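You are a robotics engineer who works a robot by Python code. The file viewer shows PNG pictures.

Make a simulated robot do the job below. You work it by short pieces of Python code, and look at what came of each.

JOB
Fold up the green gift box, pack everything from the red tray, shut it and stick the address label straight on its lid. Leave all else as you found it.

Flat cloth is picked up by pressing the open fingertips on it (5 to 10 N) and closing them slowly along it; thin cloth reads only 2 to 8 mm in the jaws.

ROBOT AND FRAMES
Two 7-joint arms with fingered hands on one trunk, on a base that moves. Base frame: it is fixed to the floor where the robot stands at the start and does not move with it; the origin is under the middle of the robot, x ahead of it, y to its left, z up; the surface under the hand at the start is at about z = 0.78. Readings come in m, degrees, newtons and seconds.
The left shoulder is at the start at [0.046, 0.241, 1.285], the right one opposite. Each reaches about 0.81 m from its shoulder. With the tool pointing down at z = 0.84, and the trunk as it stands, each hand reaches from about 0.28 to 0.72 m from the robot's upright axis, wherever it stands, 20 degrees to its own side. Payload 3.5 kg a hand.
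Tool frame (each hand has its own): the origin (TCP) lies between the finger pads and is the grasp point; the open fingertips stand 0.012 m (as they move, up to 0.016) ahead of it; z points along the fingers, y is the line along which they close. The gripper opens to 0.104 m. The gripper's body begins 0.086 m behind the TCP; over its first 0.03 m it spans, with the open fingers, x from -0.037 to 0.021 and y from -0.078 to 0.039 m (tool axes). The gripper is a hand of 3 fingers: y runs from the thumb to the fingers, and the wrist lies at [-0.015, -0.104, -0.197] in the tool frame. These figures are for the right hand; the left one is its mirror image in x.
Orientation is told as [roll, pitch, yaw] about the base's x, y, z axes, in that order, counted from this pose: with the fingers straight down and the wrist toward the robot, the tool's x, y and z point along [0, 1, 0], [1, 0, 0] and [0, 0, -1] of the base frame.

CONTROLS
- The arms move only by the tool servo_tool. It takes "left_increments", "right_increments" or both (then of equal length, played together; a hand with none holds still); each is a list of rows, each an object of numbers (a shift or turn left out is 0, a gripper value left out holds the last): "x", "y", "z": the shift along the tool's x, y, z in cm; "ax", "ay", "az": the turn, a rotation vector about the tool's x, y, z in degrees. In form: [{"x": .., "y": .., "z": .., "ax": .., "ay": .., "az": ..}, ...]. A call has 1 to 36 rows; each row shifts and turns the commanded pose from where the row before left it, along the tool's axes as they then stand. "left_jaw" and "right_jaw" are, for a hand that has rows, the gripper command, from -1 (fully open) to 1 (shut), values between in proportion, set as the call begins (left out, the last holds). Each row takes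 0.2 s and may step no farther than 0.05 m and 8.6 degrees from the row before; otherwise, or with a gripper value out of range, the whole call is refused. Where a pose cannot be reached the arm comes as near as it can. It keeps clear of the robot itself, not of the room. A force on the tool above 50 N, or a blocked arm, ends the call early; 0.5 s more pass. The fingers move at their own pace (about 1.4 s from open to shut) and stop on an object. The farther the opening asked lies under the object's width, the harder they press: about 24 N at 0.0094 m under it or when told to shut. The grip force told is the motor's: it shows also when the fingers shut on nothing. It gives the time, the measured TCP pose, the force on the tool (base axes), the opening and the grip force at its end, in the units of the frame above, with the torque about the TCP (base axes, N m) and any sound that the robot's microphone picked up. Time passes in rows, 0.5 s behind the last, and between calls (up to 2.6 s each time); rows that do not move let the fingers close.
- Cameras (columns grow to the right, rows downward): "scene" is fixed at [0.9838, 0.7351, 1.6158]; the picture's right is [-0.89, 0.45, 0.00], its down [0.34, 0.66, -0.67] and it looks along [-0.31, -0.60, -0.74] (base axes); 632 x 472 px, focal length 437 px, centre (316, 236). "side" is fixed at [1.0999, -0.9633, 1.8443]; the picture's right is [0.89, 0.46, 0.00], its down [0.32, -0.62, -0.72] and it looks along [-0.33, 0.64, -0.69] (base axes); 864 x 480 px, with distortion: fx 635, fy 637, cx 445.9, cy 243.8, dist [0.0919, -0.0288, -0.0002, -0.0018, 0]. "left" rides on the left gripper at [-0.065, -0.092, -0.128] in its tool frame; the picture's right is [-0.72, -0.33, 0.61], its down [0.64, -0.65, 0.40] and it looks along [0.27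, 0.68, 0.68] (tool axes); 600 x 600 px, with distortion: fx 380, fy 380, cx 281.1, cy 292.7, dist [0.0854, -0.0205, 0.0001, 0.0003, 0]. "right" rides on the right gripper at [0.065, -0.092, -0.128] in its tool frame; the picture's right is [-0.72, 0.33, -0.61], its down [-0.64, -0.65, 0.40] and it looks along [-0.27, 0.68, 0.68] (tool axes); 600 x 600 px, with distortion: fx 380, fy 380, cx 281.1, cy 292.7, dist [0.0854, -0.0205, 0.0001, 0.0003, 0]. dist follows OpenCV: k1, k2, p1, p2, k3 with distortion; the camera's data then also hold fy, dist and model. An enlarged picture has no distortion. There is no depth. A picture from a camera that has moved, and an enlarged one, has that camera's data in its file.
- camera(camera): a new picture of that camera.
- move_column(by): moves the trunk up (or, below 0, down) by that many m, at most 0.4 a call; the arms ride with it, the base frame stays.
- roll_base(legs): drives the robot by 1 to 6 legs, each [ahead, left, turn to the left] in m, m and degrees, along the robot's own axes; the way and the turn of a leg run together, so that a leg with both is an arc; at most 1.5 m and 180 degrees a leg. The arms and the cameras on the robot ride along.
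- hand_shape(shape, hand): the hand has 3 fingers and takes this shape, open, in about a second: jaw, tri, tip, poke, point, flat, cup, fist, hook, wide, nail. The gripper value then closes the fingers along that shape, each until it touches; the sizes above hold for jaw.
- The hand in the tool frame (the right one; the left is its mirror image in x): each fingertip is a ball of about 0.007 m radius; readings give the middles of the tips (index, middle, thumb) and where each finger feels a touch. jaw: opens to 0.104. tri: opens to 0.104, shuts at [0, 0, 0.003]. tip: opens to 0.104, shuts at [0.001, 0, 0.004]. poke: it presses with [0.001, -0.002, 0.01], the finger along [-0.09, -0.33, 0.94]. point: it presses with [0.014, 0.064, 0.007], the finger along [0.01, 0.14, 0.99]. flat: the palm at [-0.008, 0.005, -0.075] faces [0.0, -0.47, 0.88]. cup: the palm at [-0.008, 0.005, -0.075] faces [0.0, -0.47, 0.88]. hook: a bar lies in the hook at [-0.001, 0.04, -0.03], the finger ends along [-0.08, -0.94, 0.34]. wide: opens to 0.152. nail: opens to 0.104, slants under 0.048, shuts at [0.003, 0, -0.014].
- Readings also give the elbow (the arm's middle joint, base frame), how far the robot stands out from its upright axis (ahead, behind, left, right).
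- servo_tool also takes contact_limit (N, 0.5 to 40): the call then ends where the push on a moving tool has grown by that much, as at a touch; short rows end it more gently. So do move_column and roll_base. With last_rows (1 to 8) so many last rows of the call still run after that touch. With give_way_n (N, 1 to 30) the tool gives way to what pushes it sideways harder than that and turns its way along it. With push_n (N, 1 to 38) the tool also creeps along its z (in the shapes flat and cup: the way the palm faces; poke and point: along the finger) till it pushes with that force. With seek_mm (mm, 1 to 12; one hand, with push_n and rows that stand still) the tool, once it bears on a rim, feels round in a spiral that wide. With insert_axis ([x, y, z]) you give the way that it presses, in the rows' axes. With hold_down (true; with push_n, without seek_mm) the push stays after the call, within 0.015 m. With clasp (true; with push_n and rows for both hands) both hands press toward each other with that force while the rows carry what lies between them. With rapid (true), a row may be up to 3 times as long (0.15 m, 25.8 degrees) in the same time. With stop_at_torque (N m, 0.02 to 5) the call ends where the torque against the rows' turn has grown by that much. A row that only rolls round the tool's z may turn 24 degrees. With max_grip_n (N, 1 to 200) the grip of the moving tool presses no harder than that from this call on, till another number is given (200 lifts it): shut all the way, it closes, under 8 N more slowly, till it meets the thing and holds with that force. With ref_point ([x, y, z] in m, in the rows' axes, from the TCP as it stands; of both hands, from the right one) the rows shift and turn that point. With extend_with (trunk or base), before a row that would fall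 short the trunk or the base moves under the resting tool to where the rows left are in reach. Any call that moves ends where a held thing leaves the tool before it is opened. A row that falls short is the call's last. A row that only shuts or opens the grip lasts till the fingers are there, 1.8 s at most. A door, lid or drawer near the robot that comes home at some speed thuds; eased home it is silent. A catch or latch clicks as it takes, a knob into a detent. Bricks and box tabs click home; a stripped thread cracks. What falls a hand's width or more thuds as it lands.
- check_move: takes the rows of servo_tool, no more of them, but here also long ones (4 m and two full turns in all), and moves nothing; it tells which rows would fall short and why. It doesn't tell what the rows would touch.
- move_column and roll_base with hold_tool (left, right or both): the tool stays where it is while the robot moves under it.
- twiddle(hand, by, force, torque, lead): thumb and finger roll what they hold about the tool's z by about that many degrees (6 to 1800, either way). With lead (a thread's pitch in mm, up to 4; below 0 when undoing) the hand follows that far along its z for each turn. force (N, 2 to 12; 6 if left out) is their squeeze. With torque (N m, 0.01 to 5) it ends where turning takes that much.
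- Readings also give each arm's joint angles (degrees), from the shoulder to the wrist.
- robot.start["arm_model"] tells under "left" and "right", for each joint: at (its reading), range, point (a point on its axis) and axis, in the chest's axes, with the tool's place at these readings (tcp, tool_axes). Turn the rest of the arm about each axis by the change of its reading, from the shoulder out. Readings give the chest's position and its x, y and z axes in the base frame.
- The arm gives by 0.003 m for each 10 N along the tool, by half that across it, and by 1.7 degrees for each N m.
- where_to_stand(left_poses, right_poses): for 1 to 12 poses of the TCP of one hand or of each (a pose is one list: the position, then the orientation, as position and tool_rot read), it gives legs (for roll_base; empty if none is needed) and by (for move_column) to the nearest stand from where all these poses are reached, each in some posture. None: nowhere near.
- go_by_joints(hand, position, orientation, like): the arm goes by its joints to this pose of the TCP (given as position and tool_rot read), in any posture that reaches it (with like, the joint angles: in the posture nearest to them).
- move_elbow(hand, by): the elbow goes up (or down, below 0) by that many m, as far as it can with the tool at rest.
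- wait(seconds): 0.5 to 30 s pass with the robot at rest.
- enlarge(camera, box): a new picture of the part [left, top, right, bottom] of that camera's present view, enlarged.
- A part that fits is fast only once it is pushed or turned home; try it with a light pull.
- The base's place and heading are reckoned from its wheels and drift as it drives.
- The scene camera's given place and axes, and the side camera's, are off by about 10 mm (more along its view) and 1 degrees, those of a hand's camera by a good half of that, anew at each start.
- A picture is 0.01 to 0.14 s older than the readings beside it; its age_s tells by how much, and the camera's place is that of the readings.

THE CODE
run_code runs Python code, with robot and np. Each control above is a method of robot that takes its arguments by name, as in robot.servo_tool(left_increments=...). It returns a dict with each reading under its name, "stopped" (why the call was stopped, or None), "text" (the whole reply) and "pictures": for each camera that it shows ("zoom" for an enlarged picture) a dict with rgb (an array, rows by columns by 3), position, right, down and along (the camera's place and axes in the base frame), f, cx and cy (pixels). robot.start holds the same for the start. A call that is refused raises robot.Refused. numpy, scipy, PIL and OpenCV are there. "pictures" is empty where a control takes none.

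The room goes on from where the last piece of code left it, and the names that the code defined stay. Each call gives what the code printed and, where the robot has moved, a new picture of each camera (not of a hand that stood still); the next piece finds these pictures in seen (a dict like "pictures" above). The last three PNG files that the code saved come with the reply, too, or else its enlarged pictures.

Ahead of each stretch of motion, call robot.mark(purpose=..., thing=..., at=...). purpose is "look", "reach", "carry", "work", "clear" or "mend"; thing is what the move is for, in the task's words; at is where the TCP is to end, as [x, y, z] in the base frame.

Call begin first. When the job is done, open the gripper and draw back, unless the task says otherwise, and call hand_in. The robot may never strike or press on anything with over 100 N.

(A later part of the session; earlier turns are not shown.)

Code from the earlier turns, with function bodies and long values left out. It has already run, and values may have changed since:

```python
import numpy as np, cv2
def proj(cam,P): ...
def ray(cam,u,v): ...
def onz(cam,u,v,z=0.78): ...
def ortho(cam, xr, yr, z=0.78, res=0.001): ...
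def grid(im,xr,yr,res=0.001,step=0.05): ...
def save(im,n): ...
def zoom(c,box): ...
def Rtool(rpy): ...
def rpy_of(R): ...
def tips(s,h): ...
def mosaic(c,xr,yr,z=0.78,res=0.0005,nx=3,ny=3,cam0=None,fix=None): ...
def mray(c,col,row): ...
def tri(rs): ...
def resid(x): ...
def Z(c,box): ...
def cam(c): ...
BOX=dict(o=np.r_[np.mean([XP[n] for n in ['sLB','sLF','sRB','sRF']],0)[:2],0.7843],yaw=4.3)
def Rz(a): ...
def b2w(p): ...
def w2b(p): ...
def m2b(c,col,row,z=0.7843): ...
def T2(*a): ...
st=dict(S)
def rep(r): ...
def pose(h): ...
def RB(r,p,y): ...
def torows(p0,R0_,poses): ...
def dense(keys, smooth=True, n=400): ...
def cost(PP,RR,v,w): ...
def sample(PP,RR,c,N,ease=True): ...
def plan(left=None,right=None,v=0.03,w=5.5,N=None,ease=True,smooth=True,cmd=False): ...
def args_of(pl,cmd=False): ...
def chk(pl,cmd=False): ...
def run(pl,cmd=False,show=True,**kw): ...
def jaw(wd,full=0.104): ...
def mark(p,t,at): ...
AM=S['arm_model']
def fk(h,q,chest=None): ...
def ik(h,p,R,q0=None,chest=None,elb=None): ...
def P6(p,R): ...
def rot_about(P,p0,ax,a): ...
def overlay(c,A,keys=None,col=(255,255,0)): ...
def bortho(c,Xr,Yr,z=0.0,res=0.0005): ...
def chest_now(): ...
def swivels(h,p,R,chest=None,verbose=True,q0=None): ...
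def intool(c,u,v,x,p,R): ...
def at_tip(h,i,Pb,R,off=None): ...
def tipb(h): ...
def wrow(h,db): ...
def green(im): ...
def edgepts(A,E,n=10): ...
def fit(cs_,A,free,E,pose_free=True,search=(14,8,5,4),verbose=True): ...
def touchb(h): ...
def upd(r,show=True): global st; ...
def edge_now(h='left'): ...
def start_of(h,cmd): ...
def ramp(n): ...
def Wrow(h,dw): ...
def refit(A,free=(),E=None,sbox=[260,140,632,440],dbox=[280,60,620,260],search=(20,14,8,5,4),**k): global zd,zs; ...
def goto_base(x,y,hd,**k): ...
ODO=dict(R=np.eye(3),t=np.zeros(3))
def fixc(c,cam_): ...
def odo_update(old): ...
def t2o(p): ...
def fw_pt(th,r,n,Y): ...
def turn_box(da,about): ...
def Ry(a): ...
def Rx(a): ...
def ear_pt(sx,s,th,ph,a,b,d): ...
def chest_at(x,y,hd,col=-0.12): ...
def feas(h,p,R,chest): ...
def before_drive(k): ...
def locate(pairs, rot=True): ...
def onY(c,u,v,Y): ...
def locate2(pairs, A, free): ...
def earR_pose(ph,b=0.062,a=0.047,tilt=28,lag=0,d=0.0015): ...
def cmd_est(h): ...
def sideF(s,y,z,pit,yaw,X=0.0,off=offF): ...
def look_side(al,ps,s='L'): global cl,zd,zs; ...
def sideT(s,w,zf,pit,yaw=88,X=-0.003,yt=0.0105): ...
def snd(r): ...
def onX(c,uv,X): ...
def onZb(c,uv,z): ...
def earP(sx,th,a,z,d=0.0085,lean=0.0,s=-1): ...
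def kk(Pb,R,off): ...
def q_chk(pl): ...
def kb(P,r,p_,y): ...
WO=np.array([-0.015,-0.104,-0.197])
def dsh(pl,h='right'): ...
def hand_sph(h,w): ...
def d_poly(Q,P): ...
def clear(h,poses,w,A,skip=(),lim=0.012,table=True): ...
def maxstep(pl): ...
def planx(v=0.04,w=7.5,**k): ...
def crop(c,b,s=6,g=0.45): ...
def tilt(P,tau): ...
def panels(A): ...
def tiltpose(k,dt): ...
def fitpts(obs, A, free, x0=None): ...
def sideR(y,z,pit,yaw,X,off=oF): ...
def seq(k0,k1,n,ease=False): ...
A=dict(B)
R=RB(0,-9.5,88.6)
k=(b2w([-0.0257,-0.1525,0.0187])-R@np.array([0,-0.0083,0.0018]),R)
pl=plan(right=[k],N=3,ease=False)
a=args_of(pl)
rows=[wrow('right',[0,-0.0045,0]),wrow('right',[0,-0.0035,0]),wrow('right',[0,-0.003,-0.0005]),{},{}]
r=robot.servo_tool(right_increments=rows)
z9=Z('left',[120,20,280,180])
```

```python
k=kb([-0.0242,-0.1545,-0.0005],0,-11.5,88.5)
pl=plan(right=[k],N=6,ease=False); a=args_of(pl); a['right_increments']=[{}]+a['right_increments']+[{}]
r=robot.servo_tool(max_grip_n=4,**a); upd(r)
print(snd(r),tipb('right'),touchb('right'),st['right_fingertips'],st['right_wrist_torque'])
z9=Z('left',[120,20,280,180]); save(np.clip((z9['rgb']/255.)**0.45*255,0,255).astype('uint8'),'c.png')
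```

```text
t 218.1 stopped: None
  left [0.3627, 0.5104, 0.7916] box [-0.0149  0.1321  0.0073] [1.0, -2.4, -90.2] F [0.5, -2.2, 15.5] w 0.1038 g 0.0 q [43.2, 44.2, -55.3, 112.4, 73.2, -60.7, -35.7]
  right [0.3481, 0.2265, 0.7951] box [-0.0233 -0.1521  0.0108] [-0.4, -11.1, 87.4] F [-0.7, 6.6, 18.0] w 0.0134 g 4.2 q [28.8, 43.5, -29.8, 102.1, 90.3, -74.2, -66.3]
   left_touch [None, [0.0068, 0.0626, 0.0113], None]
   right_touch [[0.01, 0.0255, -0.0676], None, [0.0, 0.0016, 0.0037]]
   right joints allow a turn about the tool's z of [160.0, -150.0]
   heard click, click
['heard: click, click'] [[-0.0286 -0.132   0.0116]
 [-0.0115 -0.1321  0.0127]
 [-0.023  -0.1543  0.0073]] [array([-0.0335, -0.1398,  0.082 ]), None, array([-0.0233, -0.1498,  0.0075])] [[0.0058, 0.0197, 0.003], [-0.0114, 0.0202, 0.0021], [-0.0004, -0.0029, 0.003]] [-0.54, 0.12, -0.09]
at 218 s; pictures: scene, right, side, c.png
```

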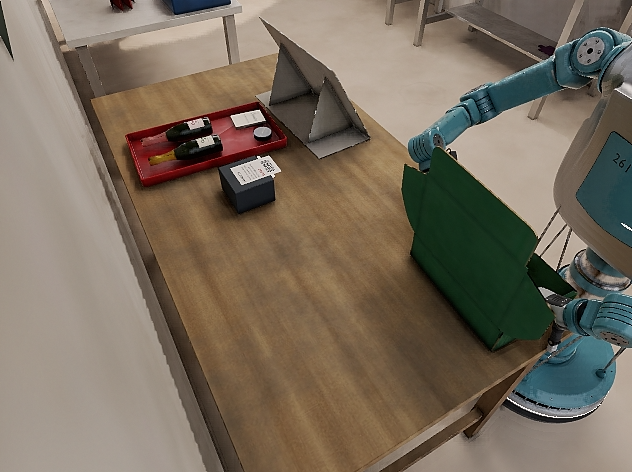

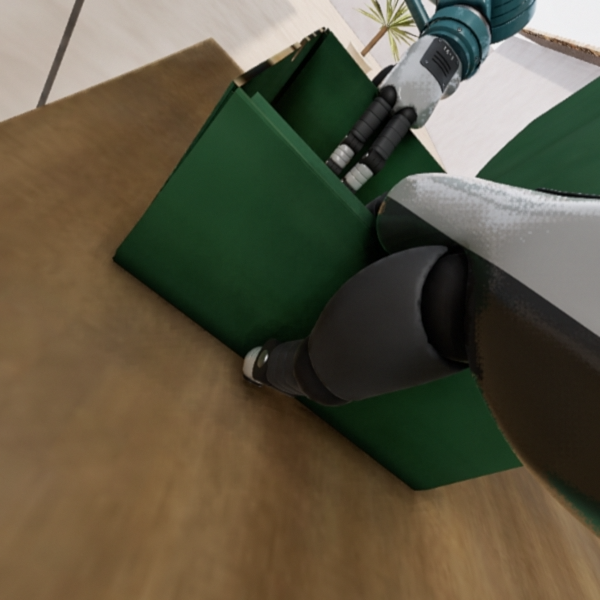

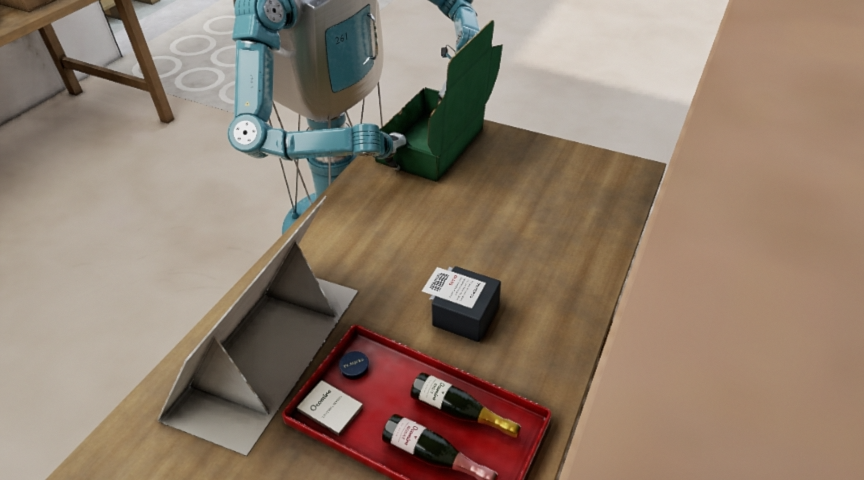

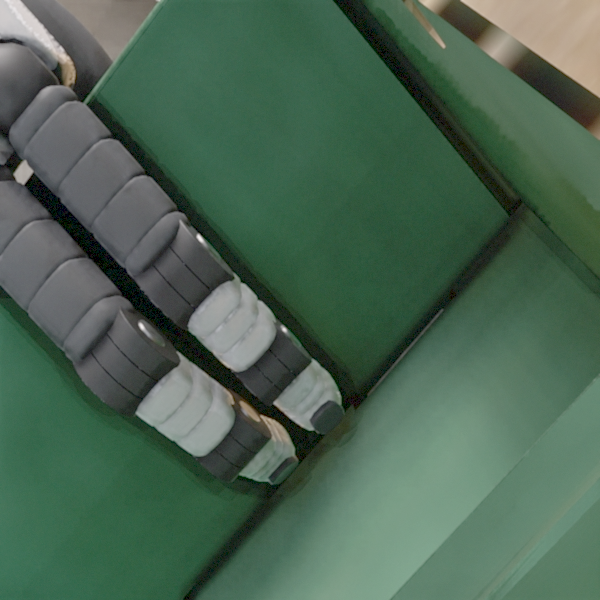

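```python
A.update(oR=90,iR=180,feR=90,beR=90,tau=0)
print(ODO)
s1=Z('side',[275,310,565,480]); s2=Z('scene',[115,85,295,200])
save(s1['rgb'],'a.png'); save(s2['rgb'],'b.png')
```

```text
{'R': array([[ 0.99998529,  0.00542367,  0.        ],
       [-0.00542367,  0.99998529,  0.        ],
       [ 0.        ,  0.        ,  1.        ]]), 't': array([0.00145812, 0.00988136, 0.        ])}
at 218 s; pictures: a.png, b.png
```

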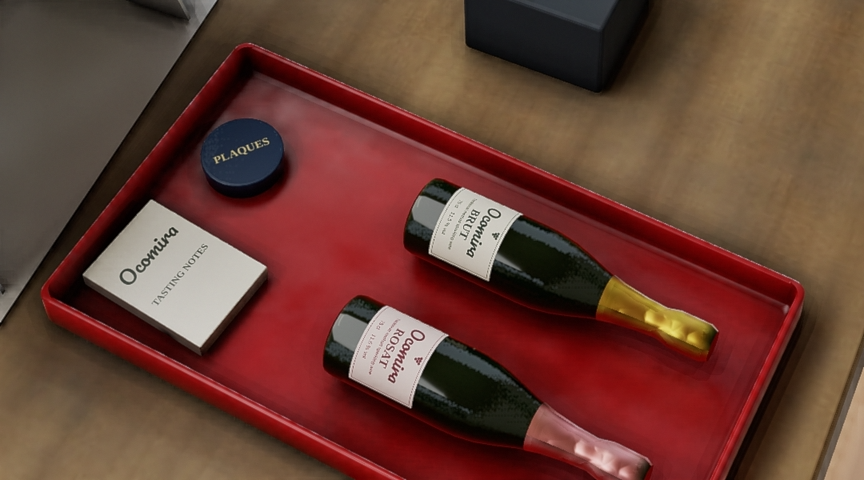

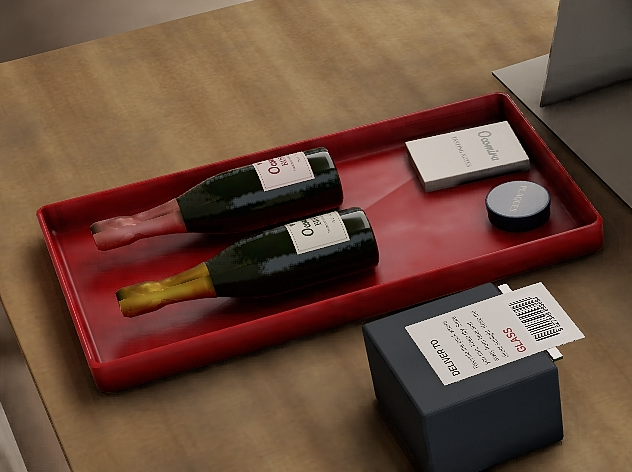

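```python
def TT(a,b):
    P=T2((s1,*a),(s2,*b)); return P.round(4),(proj(s1,P[None])[0]-a).round(1),(proj(s2,P[None])[0]-b).round(1)
pts_=dict(nb_NL=((152,199),(529,158)),nb_FL=((267,267),(424,182)),nb_FR=((200,348),(405,142)),nb_NR=((83,275),(507,120)),tin=((242,151),(518,200)),
 trayNL=((245,42),(604,222)),trayFL=((804,285),(92,365)),trayNR=((41,293),(506,92)),
 brut_neck=((607,297),(212,279)),brut_tip=((710,340),(120,303)),ros_neck=((533,423),(183,214)),ros_tip=((645,472),(95,236)),brut_base=((424,216),(372,238)),ros_base=((343,335),(337,177)))
for k,(a,b) in pts_.items(): print(k,*TT(a,b))
a1=ortho(s1,(0.52,1.0),(-0.56,-0.28),z=0.812,res=0.0006); a2=ortho(s2,(0.52,1.0),(-0.56,-0.28),z=0.812,res=0.0006)
save(np.hstack([a1,a2]),'a.png')
s3=Z('side',[150,180,400,470]); s4=Z('scene',[240,5,390,165]); save(s3['rgb'],'b.png'); save(s4['rgb'],'c.png')
```

```text
nb_NL [ 0.5624 -0.4332  0.7998] [-0.1 -0.1] [-0.1  0.2]
nb_FL [ 0.6606 -0.443   0.7989] [0.4 0.3] [ 0.3 -0.1]
nb_FR [ 0.6536 -0.512   0.7988] [0.1 0.1] [0.1 0. ]
nb_NR [ 0.5555 -0.5021  0.7993] [-0.1 -0.1] [-0.1  0.1]
tin [ 0.5976 -0.3741  0.8021] [0.6 0.4] [ 0.5 -0.3]
trayNL [ 0.5504 -0.2969  0.811 ] [-1.  -0.8] [-0.8  0.7]
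trayFL [ 0.9826 -0.307   0.8137] [0.7 0.3] [ 0.6 -0.2]
trayNR [ 0.5444 -0.5298  0.8105] [-0.9 -0.7] [-0.6  0.6]
brut_neck [ 0.8717 -0.3712  0.8131] [-1.1 -0.5] [-0.8  0.5]
brut_tip [ 0.9445 -0.3715  0.8156] [1.9 0.9] [ 1.5 -0.6]
ros_neck [ 0.8685 -0.4705  0.8144] [0.2 0.1] [0.2 0. ]
ros_tip [ 0.9425 -0.4698  0.8169] [1.2 0.6] [ 0.9 -0.3]
brut_base [ 0.7359 -0.3681  0.8099] [-2.1 -1.3] [-1.6  1.1]
ros_base [ 0.7329 -0.4686  0.8102] [-1.6 -1. ] [-1.1  0.8]
at 218 s; pictures: a.png, b.png, c.png
```

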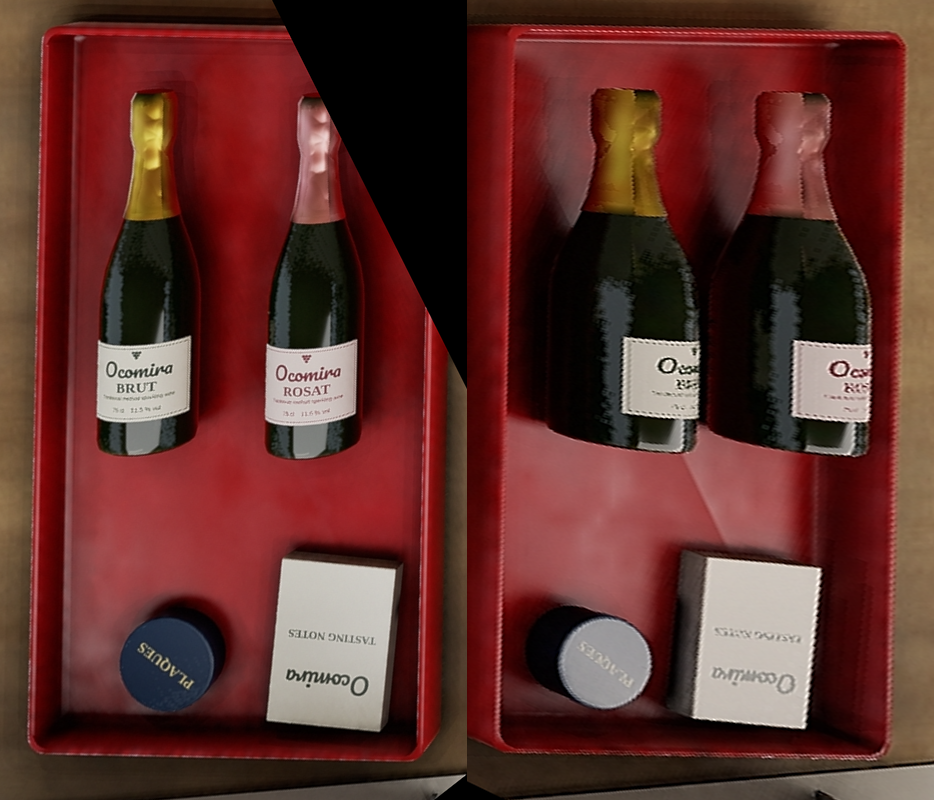

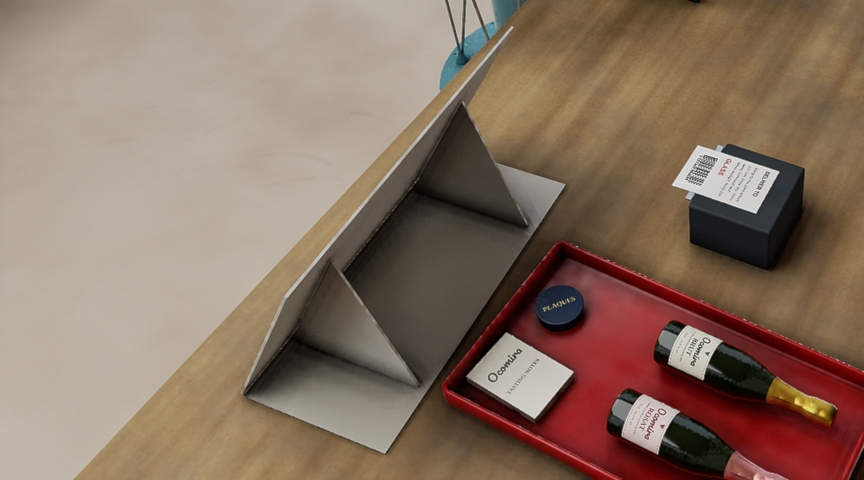

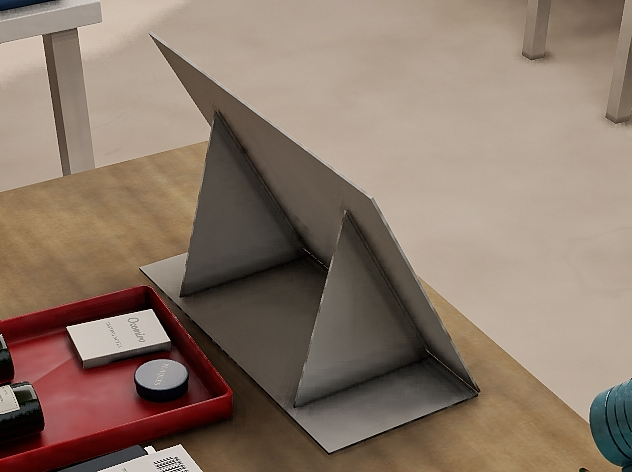

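```python
def TT2(a,b):
    P=T2((s3,*a),(s4,*b)); return P.round(4),(proj(s3,P[None])[0]-a).round(1),(proj(s4,P[None])[0]-b).round(1)
for k,(a,b) in dict(TL=((513,28),(373,198)),TR=((287,296),(150,34)),baseFL=((565,185),(329,452)),baseFR=((386,453),(138,267))).items(): print(k,*TT2(a,b))
print('NL',onz(s4,479,393,0.785),'NR',onz(s3,244,394,0.785))
print(st['stands out'])
c_=cam('side'); im=c_['rgb'].copy()
bx,by,_=st['robot x, y, heading']
for z,rad,col in [(0.78,0.12,(255,255,0)),(0.78,0.16,(255,0,0)),(0.25,0.24,(0,255,0))]:
    t=np.linspace(0,2*np.pi,60); uv=proj(c_,np.stack([bx+rad*np.cos(t),by+rad*np.sin(t),np.full(60,z)],1)); cv2.polylines(im,[uv.astype(np.int32)],True,col,1)
save(cv2.resize(im[60:280,220:440],None,fx=4,fy=4,interpolation=cv2.INTER_CUBIC),'a.png')
s5=Z('scene',[400,240,632,472]); save(np.clip((s5['rgb']/255.)**0.6*255,0,255).astype('uint8'),'b.png')
print(list(robot.start['pictures'].keys()))
save(np.hstack([robot.start['pictures']['left']['rgb'],robot.start['pictures']['right']['rgb']]),'c.png')
```

```text
TL [ 0.4496 -0.1998  1.0435] [-0.6 -0.7] [-0.8  0.9]
TR [ 0.4859 -0.6139  1.0446] [0.4 0.4] [ 0.4 -0.3]
baseFL [ 0.4908 -0.1978  0.7845] [ 0. -0.] [0. 0.]
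baseFR [ 0.5284 -0.6122  0.7867] [0.3 0.3] [ 0.3 -0.2]
NL [ 0.30280891 -0.21272543  0.785     ] NR [ 0.33763452 -0.6264055   0.785     ]
[0.477, 0.24, 0.509, 0.514]
['scene', 'right', 'left', 'side']
at 218 s; pictures: a.png, b.png, c.png
```

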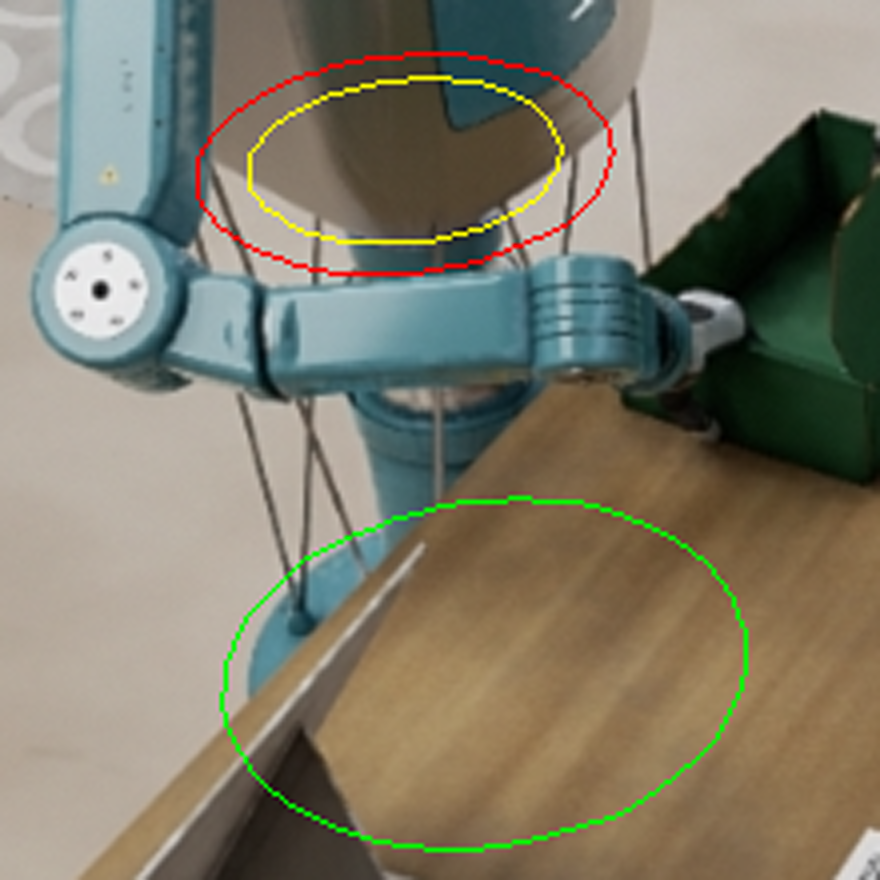

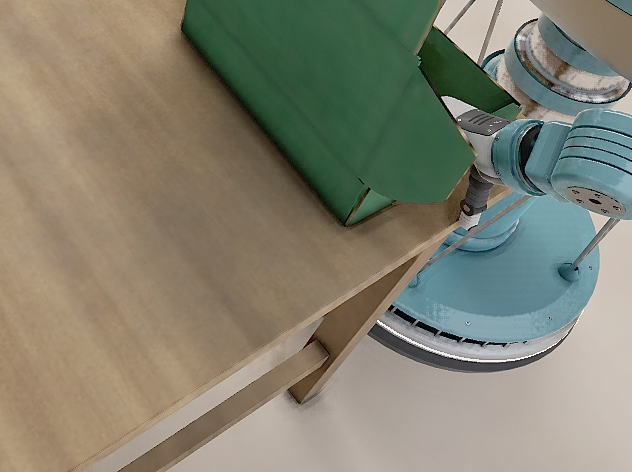

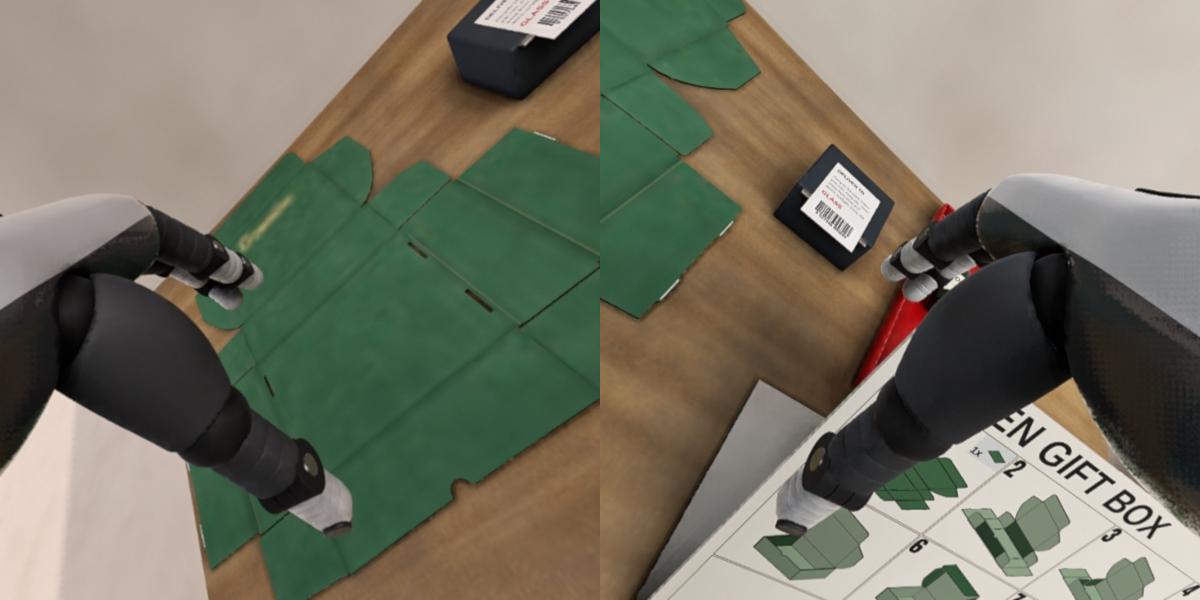

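```python
BOARD=np.array([[0.4496,-0.1998,1.0435],[0.4859,-0.6139,1.0446],[0.3376,-0.6264,0.785],[0.3028,-0.2127,0.785]])
def arm_sph(h,q,chest):
    a,A_,pts=fk(h,q,chest); S_=[];r_=[]
    for s in np.linspace(0.2,1,6): S_.append(pts[1]*(1-s)+pts[3]*s); r_.append(0.058)
    for s in np.linspace(0.15,1,7): S_.append(pts[3]*(1-s)+pts[5]*s); r_.append(0.047)
    return np.array(S_),np.array(r_)
def sw_opts(h,p,R,chest):
    out=[]
    for sw,err,q,el in swivels(h,p,R,chest,verbose=False,q0=[50,40,-40,60,40,-40,0] ):
        if err<1.5:
            S_,r_=arm_sph(h,q,chest); out.append((sw,round(1000*(d_poly(S_,BOARD)-r_).min())))
    return out
def Rw(r,p,y): return Rtool([r,p,y])
import time; t0=time.time()
for h,stand in [('right',(0.01,-0.05,60,0.0)),('right',(0.01,-0.15,60,0.0)),('right',(0.01,0.05,75,0.0)),('left',(0.01,-0.1,-60,0.0)),('left',(0.01,0.0,-70,-0.05))]:
    ch=chest_at(*stand); sh=fk(h,[0]*7,ch)[2][1]; print(h,stand,'shoulder',sh.round(3))
    for nm,P,R in [('brut',[0.80,-0.37,0.813],Rw(30,0,-90)),('ros',[0.80,-0.47,0.813],Rw(30,0,-90)),('ros2',[0.80,-0.47,0.813],Rw(45,0,-90)),('tin',[0.598,-0.374,0.797],Rw(0,0,-90)),('notes',[0.608,-0.473,0.797],Rw(0,0,-96))]:
        wr=np.array(P)+R@(WO*(1 if h=='right' else -1,1,1))
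        print('  ',nm,'d %.3f'%np.linalg.norm(wr-sh),sw_opts(h,np.array(P),R,ch))
print(time.time()-t0)
for q4 in (2,10,20,30,45): print(q4,np.linalg.norm(np.subtract(*fk('right',[0,0,0,q4,0,0,0])[2][[5,1]])).round(3))
```

```text
right (0.01, -0.05, 60, 0.0) shoulder [ 0.241 -0.131  1.286]
   brut d 0.561 [(0, -32), (15, -31), (30, -31), (45, -24), (60, -13), (75, 2), (90, 19), (105, 37), (120, 54)]
   ros d 0.593 []
   ros2 d 0.584 [(0, 0), (15, 0), (30, 0), (45, 0), (60, 0), (75, 0), (90, 0), (105, 0), (120, 0)]
   tin d 0.471 [(0, -36), (15, -45), (30, -40), (45, -34), (60, -29), (75, -28), (90, -18), (105, -1), (120, 17)]
   notes d 0.523 []
right (0.01, -0.15, 60, 0.0) shoulder [ 0.241 -0.231  1.286]
   brut d 0.546 [(0, -37), (15, -40), (30, -43), (45, -37), (60, -20), (75, 0), (90, 22), (105, 45), (120, 67)]
   ros d 0.561 [(0, -35), (15, -39), (30, -37), (45, -28), (60, -16), (75, -1), (90, 15), (105, 33), (120, 48)]
   ros2 d 0.552 [(0, -40), (15, -34), (30, -28), (45, -31), (60, -33), (75, -31), (90, -18)]
   tin d 0.451 [(0, -46), (15, -44), (30, -41), (45, -40), (60, -41), (75, -40), (90, -15), (105, 12), (120, 34)]
   notes d 0.486 [(0, -34), (15, -37), (30, -44), (45, -44), (60, -40), (75, -36), (90, -18), (105, 4), (120, 25)]
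right (0.01, 0.05, 75, 0.0) shoulder [0.254 0.032 1.286]
   brut d 0.611 []
   ros d 0.666 []
   ros2 d 0.658 []
   tin d 0.533 []
   notes d 0.606 []
left (0.01, -0.1, -60, 0.0) shoulder [ 0.241 -0.019  1.286]
   brut d 0.610 []
   ros d 0.657 []
   ros2 d 0.640 []
   tin d 0.535 [(0, -5), (15, 12), (30, 25), (45, 38), (60, 50), (75, 60), (90, 69), (105, 76), (120, 80)]
   notes d 0.603 []
left (0.01, 0.0, -70, -0.05) shoulder [0.256 0.027 1.235]
   brut d 0.596 []
   ros d 0.651 []
   ros2 d 0.633 []
   tin d 0.523 [(0, 21), (15, 37), (30, 51), (45, 62), (60, 72), (75, 79), (90, 83), (105, 86), (120, 88)]
   notes d 0.599 []
84.18081331253052
2 0.581
10 0.583
20 0.581
30 0.575
45 0.558
at 218 s; pictures: none, as the robot has not moved
```

```python
def rodr(a,t):
    K=np.array([[0,-a[2],a[1]],[a[2],0,-a[0]],[-a[1],a[0],0]]); return np.eye(3)+np.sin(t)*K+(1-np.cos(t))*K@K
AMn={h:dict(p=np.array(AM[h]['point'],float),a=np.array(AM[h]['axis'],float)/np.linalg.norm(AM[h]['axis'],axis=1)[:,None],at=np.array(AM[h]['at'],float),tcp=np.array(AM[h]['tcp']),T=np.array(AM[h]['tool_axes']).T,lo=np.array(AM[h]['range'])[:,0],hi=np.array(AM[h]['range'])[:,1]) for h in('left','right')}
def ffk(h,q,ch):
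    m=AMn[h]; R=ch[1].copy(); t=ch[0].copy(); P=np.zeros((7,3)); Ax=np.zeros((7,3))
    for i in range(7):
        P[i]=R@m['p'][i]+t; Ax[i]=R@m['a'][i]; Ri=rodr(m['a'][i],np.radians(q[i]-m['at'][i])); t=t+R@(m['p'][i]-Ri@m['p'][i]); R=R@Ri
    return R@m['tcp']+t,R@m['T'],P,Ax
def rv(R):
    w=np.array([R[2,1]-R[1,2],R[0,2]-R[2,0],R[1,0]-R[0,1]])/2; s=np.linalg.norm(w); c=(np.trace(R)-1)/2
    return w if s<1e-9 else w/s*np.arctan2(s,c)
def swiv_of(h,P):
    u=P[5]-P[1]; u/=np.linalg.norm(u); e1=np.array([0,0,-1.])+u*u[2]; e1/=np.linalg.norm(e1); e2=np.cross(u,e1)*(1 if h=='left' else -1); e=P[3]-P[1]
    return np.degrees(np.arctan2(e@e2,e@e1))
def fik(h,p,R,ch,q0,sw=None,it=40):
    m=AMn[h]; q=np.array(q0,float)
    for _ in range(it):
        a,A_,P,Ax=ffk(h,q,ch); e=np.r_[p-a,0.2*rv(R@A_.T)]; J=np.vstack([np.cross(Ax,a-P).T,0.2*Ax.T])
        if sw is not None:
            s0=swiv_of(h,P); js=np.zeros(7)
            for i in range(4):
                Ri=rodr(Ax[i],1e-3); P2=P.copy(); P2[i+1:]=(P[i+1:]-P[i])@Ri.T+P[i]; js[i]=np.radians((swiv_of(h,P2)-s0+180)%360-180)/1e-3
            e=np.r_[e,0.05*np.radians((sw-s0+180)%360-180)]; J=np.vstack([J,0.05*js])
        if np.linalg.norm(e)<2e-4: break
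        dq=J.T@np.linalg.solve(J@J.T+1e-4*np.eye(len(e)),e); n=abs(dq).max()
        q=np.clip(q+np.degrees(dq*min(1,0.5/n)),m['lo']+[0,0,0,12,0,0,0],m['hi'])
    return q,np.linalg.norm(e),P
def arm_clear(P,poly=BOARD):
    s1_=np.linspace(0.2,1,6)[:,None]; s2_=np.linspace(0.15,1,7)[:,None]
    S_=np.vstack([P[1]*(1-s1_)+P[3]*s1_,P[3]*(1-s2_)+P[5]*s2_]); r_=np.r_[[0.058]*6,[0.047]*7]
    return (d_poly(S_,poly)-r_).min()
def opts(h,p,R,ch,sws=(60,90,120,150,180),seeds=([40,60,-60,60,60,-40,0],[40,60,-60,60,-60,-40,60],[40,60,-60,60,100,-50,-90],[40,60,-60,60,-90,40,0])):
    out=[]
    for sw in sws:
        best=None
        for sd in seeds:
            q,e,P=fik(h,np.array(p),R,ch,sd,sw)
            if e<1e-3:
                mg=min((q-AMn[h]['lo']).min(),(AMn[h]['hi']-q).min())
                if best is None or mg>best[0]: best=(mg,q,P)
        if best: out.append('sw%d c%.0f q%s'%(sw,1000*arm_clear(best[2]),best[1].round(0).astype(int).tolist()))
    return out
t0=time.time()
for stand in [(0.012,-0.25,65,0.0)]:
    ch=chest_at(*stand); sh=ffk('right',[0]*7,ch)[2][1]; print(stand,'shoulder',sh.round(3))
    for nm,P,R in [('brut-',[0.803,-0.37,0.811],Rw(25,0,-90)),('ros-',[0.803,-0.47,0.811],Rw(25,0,-90)),('brut+',[0.803,-0.37,0.811],Rw(-25,10,90)),('ros+',[0.803,-0.47,0.811],Rw(-25,20,90)),('notes-',[0.608,-0.473,0.797],Rw(0,0,-96)),('notes+',[0.608,-0.473,0.797],Rw(0,0,84)),('tin+',[0.598,-0.374,0.797],Rw(0,0,100))]:
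        wr=np.array(P)+R@WO; print(' ',nm,'d %.3f'%np.linalg.norm(wr-sh),wr.round(2))
        for o in opts('right',P,R,ch): print('      ',o)
print(time.time()-t0)
```

```text
(0.012, -0.25, 65, 0.0) shoulder [ 0.249 -0.31   1.286]
  brut- d 0.550 [ 0.71 -0.27  0.98]
       sw60 c-14 q[6, 48, 9, 50, 4, -77, 140]
       sw90 c32 q[8, 60, -20, 50, 28, -73, 153]
       sw120 c79 q[27, 69, -65, 50, -129, 65, -16]
       sw150 c110 q[60, 68, -123, 50, -105, 53, -9]
  ros- d 0.551 [ 0.71 -0.37  0.98]
       sw60 c-11 q[-7, 47, 27, 50, 3, -68, 132]
       sw90 c26 q[-12, 58, 4, 50, 25, -65, 145]
       sw120 c69 q[-6, 70, -29, 50, -134, 58, -23]
       sw150 c98 q[31, 76, -92, 50, -112, 47, -14]
  brut+ d 0.572 [ 0.73 -0.44  1.01]
       sw60 c16 q[-6, 54, 34, 34, 88, -54, -116]
       sw90 c42 q[-12, 61, 10, 34, 119, -45, -119]
       sw120 c70 q[-10, 70, -21, 34, -25, 39, 51]
       sw150 c93 q[10, 76, -69, 34, 15, 38, 37]
       sw180 c104 q[42, 74, -130, 34, 53, 43, 25]
  ros+ d 0.585 [ 0.73 -0.5   1.02]
  notes- d 0.463 [ 0.6  -0.37  0.99]
       sw60 c-46 q[-27, 31, 39, 86, 13, -102, 125]
       sw90 c-12 q[-41, 48, 25, 86, 37, -93, 144]
       sw120 c38 q[-53, 67, 12, 86, 57, -77, 158]
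       sw150 c69 q[-55, 86, -8, 86, -105, 58, -12]
  notes+ d 0.537 [ 0.61 -0.58  0.99]
       sw60 c-35 q[-33, 32, 65, 57, -94, 80, 77]
       sw90 c-18 q[-47, 40, 46, 57, -67, 66, 75]
       sw120 c4 q[-59, 51, 28, 57, -35, 54, 64]
       sw180 c47 q[-60, 77, -26, 57, 39, 55, 29]
  tin+ d 0.508 [ 0.63 -0.47  0.99]
       sw60 c-41 q[-29, 32, 53, 70, 84, -81, -99]
       sw90 c-12 q[-44, 44, 37, 70, -71, 63, 79]
       sw120 c30 q[-57, 59, 22, 70, -40, 48, 67]
       sw180 c80 q[43, 88, -128, 70, 41, 49, 21]
6.502166271209717
at 218 s; pictures: none, as the robot has not moved
```

```python
CH=(np.array(st['chest position']),np.array(st['chest axes']).T)
def track(h,q,poses,ch,W=np.ones(7),kn=0.0,qn=None,sub=2):
    m=AMn[h]; q=np.array(q,float); out=[]; Wi=np.diag(1/np.array(W,float))
    prev=ffk(h,q,ch)[:2]
    for k in poses:
        for p,R in seq(prev,k,sub):
            for _ in range(6):
                a,A_,P,Ax=ffk(h,q,ch); e=np.r_[p-a,0.2*rv(R@A_.T)]; J=np.vstack([np.cross(Ax,a-P).T,0.2*Ax.T])
                Jp=Wi@J.T@np.linalg.inv(J@Wi@J.T+1e-5*np.eye(6)); dq=Jp@e
                if _==0 and kn: dq+=(np.eye(7)-Jp@J)@np.radians(kn*(qn-q))
                q=np.clip(q+np.degrees(dq),m['lo'],m['hi'])
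        prev=k; P=ffk(h,q,ch)[2]; out.append((q.copy(),P,np.linalg.norm(e)))
    return out
def dpath(h,q0,keys,n):
    PP,RR=dense([ffk(h,q0,CH)[:2]]+keys); return sample(PP,RR,cost(PP,RR,0.04,7.5),n,True)
tests=[([69.6,26.4,-86.9,112.2,76.2,-32.9,-16.6],[kb([-0.067,0.108,0.125],0,-22,89),kb([-0.07,-0.10,0.175],0,-38,82),kb([-0.085,-0.30,0.145],0,-54,68)],[-2.3,44.5,18.1,70.6,141.8,-95.6,-101.8],20),
([27.0,-0.2,-28.4,116.7,-6.3,-114.8,104.1],[kb([0.027,-0.069,0.118],20,22,-62),kb([0.003,-0.15,0.127],5,8,-5),kb([-0.03,-0.19,0.135],2,-18,55),kb([-0.109,-0.163,0.134],4,-28,80)],[47.6,76.6,-68.8,118.1,139.6,-45.0,-90.0],33),
([47.6,76.6,-68.8,118.1,139.6,-45.0,-90.0],[kb([-0.04,-0.1,0.077],0,-28,88)],[58.9,52.9,-75.6,111.6,123.7,-43.2,-68.3],12),
([14.1,37.3,1.2,75.1,134.6,-93.4,-95.9],[kb([-0.026,-0.133,0.107],0,-57,88)],[31.3,42.6,-27.0,110.5,92.6,-76.0,-56.2],19),
([66.9,59.8,-80.8,110.1,107.7,-49.0,-62.0],[kb([-0.035,-0.14,0.105],0,-10,90),kb([-0.055,0,0.125],0,-16,90)],[71.6,25.6,-86.5,114.7,72.7,-36.0,-10.1],11)]
for W in ([1]*7,[2,2,2,2,1,1,1],[4,4,4,4,1,1,1],[1,1,1,1,2,2,2]):
    print(W)
    for q0,ks,q1,n in tests:
        ps=dpath('right',q0,ks+[ffk('right',q1,CH)[:2]],n); o=track('right',q0,ps,CH,W)
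        print('   sw0 %.0f pred %.0f real %.0f'%(swiv_of('right',ffk('right',q0,CH)[2]),swiv_of('right',o[-1][1]),swiv_of('right',ffk('right',q1,CH)[2])),o[-1][0].round(0))
```

```text
[1, 1, 1, 1, 1, 1, 1]
   sw0 74 pred 87 real 60 [  -6.   59.   -1.   71.  163.  -88. -116.]
   sw0 9 pred 13 real 98 [   9.   11.   18.  118.   87. -114.  -62.]
   sw0 98 pred 82 real 82 [ 60.  53. -76. 112. 124. -43. -69.]
   sw0 48 pred 52 real 52 [ 31.  42. -27. 111.  92. -76. -56.]
   sw0 89 pred 75 real 74 [ 72.  26. -87. 115.  73. -36. -10.]
[2, 2, 2, 2, 1, 1, 1]
   sw0 74 pred 91 real 60 [  -6.   61.   -5.   71.  164.  -88. -118.]
   sw0 9 pred 12 real 98 [   9.   11.   19.  118.   87. -115.  -62.]
   sw0 98 pred 80 real 82 [ 57.  53. -73. 112. 122. -44. -67.]
   sw0 48 pred 44 real 52 [ 28.  37. -20. 111.  88. -83. -56.]
   sw0 89 pred 73 real 74 [ 71.  26. -85. 115.  73. -37. -11.]
[4, 4, 4, 4, 1, 1, 1]
   sw0 74 pred 121 real 60 [  16.   76.  -49.   65.  164.  -92. -134.]
   sw0 9 pred 12 real 98 [   9.   11.   19.  118.   87. -115.  -62.]
   sw0 98 pred 79 real 82 [ 55.  52. -71. 112. 121. -45. -66.]
   sw0 48 pred 38 real 52 [ 26.  32. -15. 111.  85. -88. -56.]
   sw0 89 pred 72 real 74 [ 70.  25. -85. 115.  72. -38. -11.]
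[1, 1, 1, 1, 2, 2, 2]
   sw0 74 pred 86 real 60 [  -6.   58.   -0.   71.  162.  -88. -115.]
   sw0 9 pred 13 real 98 [   9.   12.   18.  118.   87. -114.  -62.]
   sw0 98 pred 86 real 82 [ 64.  53. -82. 112. 128. -41. -71.]
   sw0 48 pred 61 real 52 [ 36.  49. -36. 110.  97. -69. -57.]
   sw0 89 pred 77 real 74 [ 74.  26. -90. 115.  73. -33.  -9.]
at 218 s; pictures: none, as the robot has not moved
```

```python
def best_neg(h,P,R,ch,sws,seed):
    res=[]; q=seed
    for sw in sws:
        q,e,Pp=fik(h,np.array(P),R,ch,q,sw,it=25)
        if e<1e-3:
            mg=np.minimum(q-AMn[h]['lo'],AMn[h]['hi']-q); mg[3]=99
            res.append((sw,round(1000*arm_clear(Pp)),round(mg.min()),q.round(0).astype(int).tolist()))
        else: q=seed
    return res
sm=[0,55,-10,55,30,-70,145]; sp=[0,55,0,45,110,-50,-115]
for stand in [(0.012,-0.27,50,0.0),(0.012,-0.22,60,0.0),(0.012,-0.30,60,0.0)]:
    ch=chest_at(*stand); sh=ffk('right',[0]*7,ch)[2][1]; print(stand,'shoulder',sh.round(3))
    for nm,P,rpy,sd in [('brut',[0.803,-0.37,0.811],(30,0,-90),sm),('brut',[0.803,-0.37,0.811],(30,15,-90),sm),('brut',[0.803,-0.37,0.811],(15,10,-90),sm),('ros',[0.803,-0.47,0.811],(30,0,-90),sm),('ros',[0.803,-0.47,0.811],(15,10,-90),sm),('brut',[0.803,-0.37,0.811],(-30,10,90),sp),('ros',[0.803,-0.47,0.811],(-30,15,90),sp),('notes',[0.608,-0.473,0.797],(0,0,-96),sm),('notes',[0.608,-0.473,0.797],(-10,0,-96),sm),('tin',[0.598,-0.374,0.797],(0,0,-75),sm)]:
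        R=Rw(*rpy); wr=np.array(P)+R@WO; print(' ',nm,rpy,'d %.3f'%np.linalg.norm(wr-sh),best_neg('right',P,R,ch,(95,115,135),sd))
```

```text
(0.012, -0.27, 50, 0.0) shoulder [ 0.225 -0.39   1.286]
  brut (30, 0, -90) d 0.574 [(95, 28, 13, [50, 43, -71, 31, 34, -68, 159]), (115, 43, 8, [57, 44, -95, 31, 51, -65, 164]), (135, 57, 5, [64, 42, -119, 31, 69, -60, 167])]
  brut (30, 15, -90) d 0.555 [(95, 41, 10, [43, 54, -62, 47, 40, -62, 162]), (115, 68, 3, [56, 56, -91, 47, 55, -56, 169])]
  brut (15, 10, -90) d 0.587 []
  ros (30, 0, -90) d 0.561 [(95, 25, 15, [34, 55, -53, 43, 28, -65, 157]), (115, 48, 9, [46, 58, -81, 43, 43, -61, 163]), (135, 65, 3, [59, 57, -111, 43, 59, -55, 169])]
  ros (15, 10, -90) d 0.581 [(95, 47, 46, [46, 53, -59, 23, 54, -60, 126]), (115, 56, 44, [52, 54, -84, 22, 72, -56, 128]), (135, 64, 39, [58, 54, -108, 22, 92, -52, 129])]
  brut (-30, 10, 90) d 0.569 [(95, 42, 41, [30, 60, -44, 36, 123, -34, -114]), (115, 60, 15, [41, 63, -72, 36, 149, -29, -123])]
  ros (-30, 15, 90) d 0.580 [(95, 41, 38, [27, 61, -36, 23, 126, -43, -129]), (115, 50, 15, [33, 63, -61, 23, 149, -40, -134])]
  notes (0, 0, -96) d 0.479 [(95, 6, 18, [3, 64, -28, 81, 48, -93, 154]), (115, 37, 10, [29, 73, -67, 81, 62, -82, 162]), (135, 57, 5, [71, 72, -123, 81, 76, -70, 167])]
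  notes (-10, 0, -96) d 0.506 [(95, 18, 20, [13, 64, -35, 71, 55, -95, 143]), (115, 50, 24, [36, 70, -73, 71, 71, -84, 148]), (135, 73, 22, [68, 69, -120, 71, 87, -73, 150])]
  tin (0, 0, -75) d 0.456 [(95, 5, 18, [26, 62, -56, 89, 44, -94, 154]), (115, 30, 9, [56, 66, -98, 89, 57, -82, 163]), (135, 41, 2, [82, 59, -136, 89, 69, -69, 170])]
(0.012, -0.22, 60, 0.0) shoulder [ 0.243 -0.301  1.286]
  brut (30, 0, -90) d 0.547 [(95, 32, 11, [15, 60, -32, 52, 27, -70, 161]), (115, 64, 3, [28, 66, -63, 52, 41, -65, 169])]
  brut (30, 15, -90) d 0.535 [(95, 41, 13, [-2, 63, -14, 59, 36, -60, 159]), (115, 73, 4, [10, 72, -43, 59, 48, -53, 168])]
  brut (15, 10, -90) d 0.565 [(95, 54, 36, [22, 63, -35, 40, 50, -65, 136]), (115, 78, 32, [34, 67, -64, 40, 67, -59, 140]), (135, 99, 30, [51, 68, -99, 40, 84, -53, 142])]
  ros (30, 0, -90) d 0.550 [(95, 24, 19, [-6, 60, -8, 50, 23, -61, 153]), (115, 52, 10, [0, 68, -32, 50, 36, -57, 162]), (135, 73, 2, [19, 73, -68, 50, 50, -51, 170])]
  ros (15, 10, -90) d 0.574 [(95, 49, 50, [7, 64, -16, 32, 51, -57, 122]), (115, 66, 46, [13, 69, -41, 32, 68, -52, 126]), (135, 82, 45, [27, 71, -73, 32, 86, -47, 127])]
  brut (-30, 10, 90) d 0.569 [(95, 42, 37, [-8, 63, -1, 36, 127, -40, -126]), (115, 61, 12, [-5, 69, -23, 36, 152, -35, -134])]
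  ros (-30, 15, 90) d 0.593 []
  notes (0, 0, -96) d 0.469 [(95, -5, 25, [-38, 54, 18, 84, 40, -90, 145]), (115, 29, 18, [-44, 67, 8, 84, 54, -80, 154]), (135, 52, 11, [-45, 80, -6, 84, 66, -68, 161])]
  notes (-10, 0, -96) d 0.497 [(95, 12, 22, [-32, 58, 14, 75, 48, -93, 134]), (115, 43, 31, [-35, 69, 0, 75, 63, -82, 141]), (135, 70, 27, [-25, 80, -25, 75, 78, -70, 145])]
  tin (0, 0, -75) d 0.429 [(95, -6, 24, [-29, 59, 1, 97, 34, -91, 146]), (115, 23, 14, [-24, 73, -17, 97, 46, -82, 158]), (135, 40, 4, [35, 83, -90, 97, 56, -70, 168])]
(0.012, -0.3, 60, 0.0) shoulder [ 0.243 -0.381  1.286]
  brut (30, 0, -90) d 0.558 [(95, 34, 8, [35, 55, -54, 45, 31, -74, 164]), (115, 61, 2, [47, 58, -83, 45, 48, -69, 170])]
  brut (30, 15, -90) d 0.539 [(95, 44, 6, [20, 62, -39, 56, 38, -65, 166])]
  brut (15, 10, -90) d 0.571 [(95, 56, 32, [40, 57, -55, 35, 52, -68, 140]), (115, 76, 28, [50, 59, -82, 35, 70, -63, 144]), (135, 92, 27, [62, 59, -111, 35, 88, -57, 145])]
  ros (30, 0, -90) d 0.547 [(95, 29, 13, [10, 61, -27, 52, 26, -69, 159]), (115, 59, 4, [22, 67, -56, 52, 40, -64, 168])]
  ros (15, 10, -90) d 0.565 [(95, 51, 38, [18, 64, -30, 40, 50, -64, 134]), (115, 74, 34, [29, 68, -59, 40, 66, -58, 138]), (135, 95, 32, [47, 70, -95, 40, 84, -51, 140])]
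  brut (-30, 10, 90) d 0.555 [(95, 44, 48, [-1, 64, -11, 47, 116, -31, -108]), (115, 70, 19, [7, 71, -37, 47, 145, -25, -119])]
  ros (-30, 15, 90) d 0.567 [(95, 42, 45, [-10, 63, 2, 38, 119, -39, -121]), (115, 61, 20, [-8, 69, -19, 38, 144, -34, -129])]
  notes (0, 0, -96) d 0.464 [(95, 9, 16, [-23, 61, 0, 86, 47, -94, 156]), (115, 42, 8, [-17, 74, -21, 86, 60, -83, 164]), (135, 62, 2, [37, 82, -89, 86, 73, -70, 170])]
  notes (-10, 0, -96) d 0.492 [(95, 21, 19, [-15, 62, -5, 76, 54, -96, 145]), (115, 55, 21, [-6, 74, -31, 76, 70, -85, 151]), (135, 80, 19, [42, 80, -93, 76, 84, -72, 153])]
  tin (0, 0, -75) d 0.441 [(95, 10, 16, [0, 65, -29, 93, 42, -95, 156]), (115, 35, 6, [30, 74, -72, 93, 55, -83, 166])]
at 218 s; pictures: none, as the robot has not moved
```

```python
DISP=(np.array([0.66,-0.215,0.78]),np.array([0.80,-0.085,0.858]))
def d_box(Q,lo,hi): return np.linalg.norm(np.maximum(np.maximum(lo-Q,Q-hi),0),axis=1)
GUS=[np.array([[0.315,-0.272,0.785],[0.49,-0.256,0.785],[0.425,-0.262,0.975]]),np.array([[0.34,-0.565,0.785],[0.517,-0.55,0.785],[0.452,-0.555,0.975]])]
def held_sph(kind,Rrel=np.eye(3)):
    if kind=='bottle':
        s=np.array([0.029,0.06,0.09,0.12,0.15,0.18,0.203]); r_=np.array([0.035,0.029,0.029,0.023,0.016,0.013,0.015]); P=np.outer(s-0.075,[1,0,0])
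    elif kind=='notes':
        P=np.array([[x,y,0] for x in(-0.042,0,0.042) for y in(-0.028,0.028)]); r_=np.full(6,0.009)
    else:
        P=np.array([[0.02*np.cos(a),0.02*np.sin(a),0] for a in np.arange(6)*np.pi/3]); r_=np.full(6,0.01)
    return P@Rrel.T,r_
def sim(h,q,poses,ch,w,held=None,show=True,lim=0.045,skip=('floor',),A_=None):
    o=track(h,q,poses,ch); PN={k:b2w(v) for k,v in panels(A_ or A).items() if not k.startswith(('slot','fe','be')) and k not in skip}
    worst={}
    def note(k,v,i):
        if k not in worst or v<worst[k][0]: worst[k]=(v,i)
    for i,((qq,P,e),(p,R)) in enumerate(zip(o,poses)):
        Hs,r_,nm=hand_sph(h,w); nm=list(nm)
        if held is not None: Hs=np.vstack([Hs,held[0]]); r_=np.r_[r_,held[1]]; nm+=['item']*len(held[1])
        Q=p+Hs@R.T
        s1_=np.linspace(0.2,1,6)[:,None]; s2_=np.linspace(0.15,1,7)[:,None]
        Q=np.vstack([Q,P[1]*(1-s1_)+P[3]*s1_,P[3]*(1-s2_)+P[5]*s2_]); r_=np.r_[r_,[0.058]*6,[0.047]*7]; nm+=['upper']*6+['fore']*7
        for k,V in [('board',BOARD),('gus',GUS[0]),('gus',GUS[1])]+list(PN.items()):
            d=d_poly(Q,V)-r_; j=d.argmin(); note(k,d[j],(i,nm[j]))
        d=d_box(Q,*DISP)-r_; j=d.argmin(); note('disp',d[j],(i,nm[j]))
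        mg=np.minimum(qq-AMn[h]['lo'],AMn[h]['hi']-qq); note('joint',mg.min()/1000,(i,'q%d'%(mg.argmin()+1))); note('err',-e,(i,''))
    if show: print('  n',len(poses),'q',o[-1][0].round(0).astype(int).tolist(),'sw %.0f'%swiv_of(h,o[-1][1]),'|',', '.join('%s %.0f@%d%s'%(k,v*1000,i[0],i[1]) for k,(v,i) in worst.items() if (v<lim and k!='err') or k in('board','joint') or (k=='err' and v<-0.002)))
    return o[-1][0]
def path(k0,keys,v=0.04,w=7.0,ease=True):
    PP,RR=dense([k0]+list(keys)); c=cost(PP,RR,v,w); N=int(np.ceil(c[-1]))
    while True:
        ps=sample(PP,RR,c,N,ease); L=[k0]+ps
        if max(np.linalg.norm(L[i+1][0]-L[i][0]) for i in range(N))<0.049 and max(np.degrees(np.linalg.norm(rv(L[i+1][1]@L[i][1].T))) for i in range(N))<8.45: return ps
        N+=1
def kw(P,r,p,y): return (np.array(P,float),Rw(r,p,y))
BOXnow=dict(o=BOX['o'].copy(),yaw=BOX['yaw'])
def with_box(o,yaw): BOX['o']=np.array([o[0],o[1],0.7843]); BOX['yaw']=yaw
def trial(stand,bo,byaw,sw0=122):
    with_box(bo,byaw); ch=chest_at(*stand); print(stand,bo,byaw,'sh',ffk('right',[0]*7,ch)[2][1].round(3))
    gN=kw([0.612,-0.473,0.7955],-10,0,-95.7); q,e,P=fik('right',gN[0],gN[1],ch,sm,sw0); print(' notes pick',q.round(0),e.round(4),arm_clear(P).round(3))
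    pN=kb([0.03,0.064,0.012],-10,0,90); hN=held_sph('notes',gN[1].T@Rz(-95.7+90))
    viaN=[kw([0.615,-0.465,0.90],-10,0,-93),kw([0.615,-0.30,0.965],-10,0,-45),kw([0.52,-0.08,0.975],-10,0,35),kb([0.0,0.02,0.135],-10,0,82),kb([0.028,0.06,0.07],-10,0,90)]
    q=sim('right',q,path(gN,viaN+[pN]),ch,0.07,hN)
    gT=kw([0.598,-0.374,0.7965],-12,0,-85)
    viaT=[kw([0.603,-0.37,0.89],-12,0,-83),kw([0.61,-0.27,0.96],-12,0,-40),kw([0.51,-0.07,0.97],-12,0,35),kb([-0.04,0.03,0.13],-12,0,75),kb([-0.052,0.066,0.07],-12,0,80)]
    q=sim('right',q,path(pN,viaN[::-1][:3]+viaT[::-1][3:]+[gT]),ch,0.08)
    pT=kb([-0.052,0.068,0.0125],-12,0,80)
    q=sim('right',q,path(gT,viaT+[pT]),ch,0.057,held_sph('tin'))
    prev=pT; back=viaT[::-1][:3]
    for y,X,pit in((-0.37,0.043,-15),(-0.47,-0.041,5)):
        gB=kw([0.804,y,0.811],22,10,-90); hB=held_sph('bottle',gB[1].T)
        viaB=[kw([0.79,y+0.005,0.885],22,10,-90),kw([0.70,(y-0.22)/2,0.975],22,5,-55),kw([0.56,-0.12,1.0],22,0,-5),kb([X-0.02,-0.06,0.16],22,pit*.7,0),kb([X,-0.048,0.09],22,pit,0)]
        q=sim('right',q,path(prev,back+viaB[::-1][3:]+[gB]),ch,0.08)
        pB=kb([X,-0.048,0.028],22,pit,0)
        q=sim('right',q,path(gB,viaB+[pB]),ch,0.058,hB); prev=pB; back=viaB[::-1][:3]
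    with_box(BOXnow['o'],BOXnow['yaw'])
A.update(lid=-3,b=85.5,f=86,dL=0,dR=0,tuck=0)
trial((0.012,-0.23,62,0.0),(0.42,0.19),10)
```

```text
(0.012, -0.23, 62, 0.0) (0.42, 0.19) 10 sh [ 0.246 -0.303  1.286]
 notes pick [-37.  72.  -2.  74.  68. -78. 143.] 0.0 0.055
  n 41 q [-66, 147, 34, 84, 5, -17, 104] sw 136 | board 51@20wrist, b 17@40item, lid 26@36item, oL 9@40idxP, iL 2@40idxP, dR 25@24idxP, joint 0@3q1, err -398@40
  n 39 q [-18, 57, 2, 83, 44, -101, 138] sw 87 | board 5@38fore, lid 40@13midP, tuck 30@3fore, oL 8@0midP, iL 1@0midP, dR 23@14midP, joint 0@0q1, err -349@0
  n 38 q [-66, 147, 37, 90, 17, -38, 107] sw 133 | board 15@0fore, f 9@37thB, oL 6@37idxP, iL -1@37idxP, dR 28@22midP, joint 0@26q1, err -366@37
  n 40 q [5, 51, 11, 51, 17, -72, 135] sw 62 | board -3@39upper, f 19@0thP, oL 2@0idxP, iL -5@0idxP, dR 31@15idxP, joint 0@0q1, err -334@0
  n 31 q [30, 23, -57, 79, -22, -71, 117] sw 51 | board -36@22upper, gus 18@29upper, f 26@30wrist, b 4@30midP, lid 6@30midP, iL 40@30item, oR 14@30item, iR 6@30item, dR -10@16item, joint 4@16q4
  n 31 q [-8, 54, 21, 46, 24, -62, 127] sw 70 | board -36@7upper, gus 18@0upper, f 39@0wrist, b 3@0mid, lid 3@0midP, tuck 45@8idxP, oR 29@0wrist, iR 26@0wrist, dR 16@10idx, joint 4@13q4
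  n 32 q [-66, 147, 39, 108, 30, -69, 172] sw 129 | board 18@0fore, f 6@31thP, lid 31@17item, iL 40@31item, oR 14@31item, iR 6@31item, dR -6@16item, joint 0@21q1, err -282@31
at 218 s; pictures: none, as the robot has not moved
```

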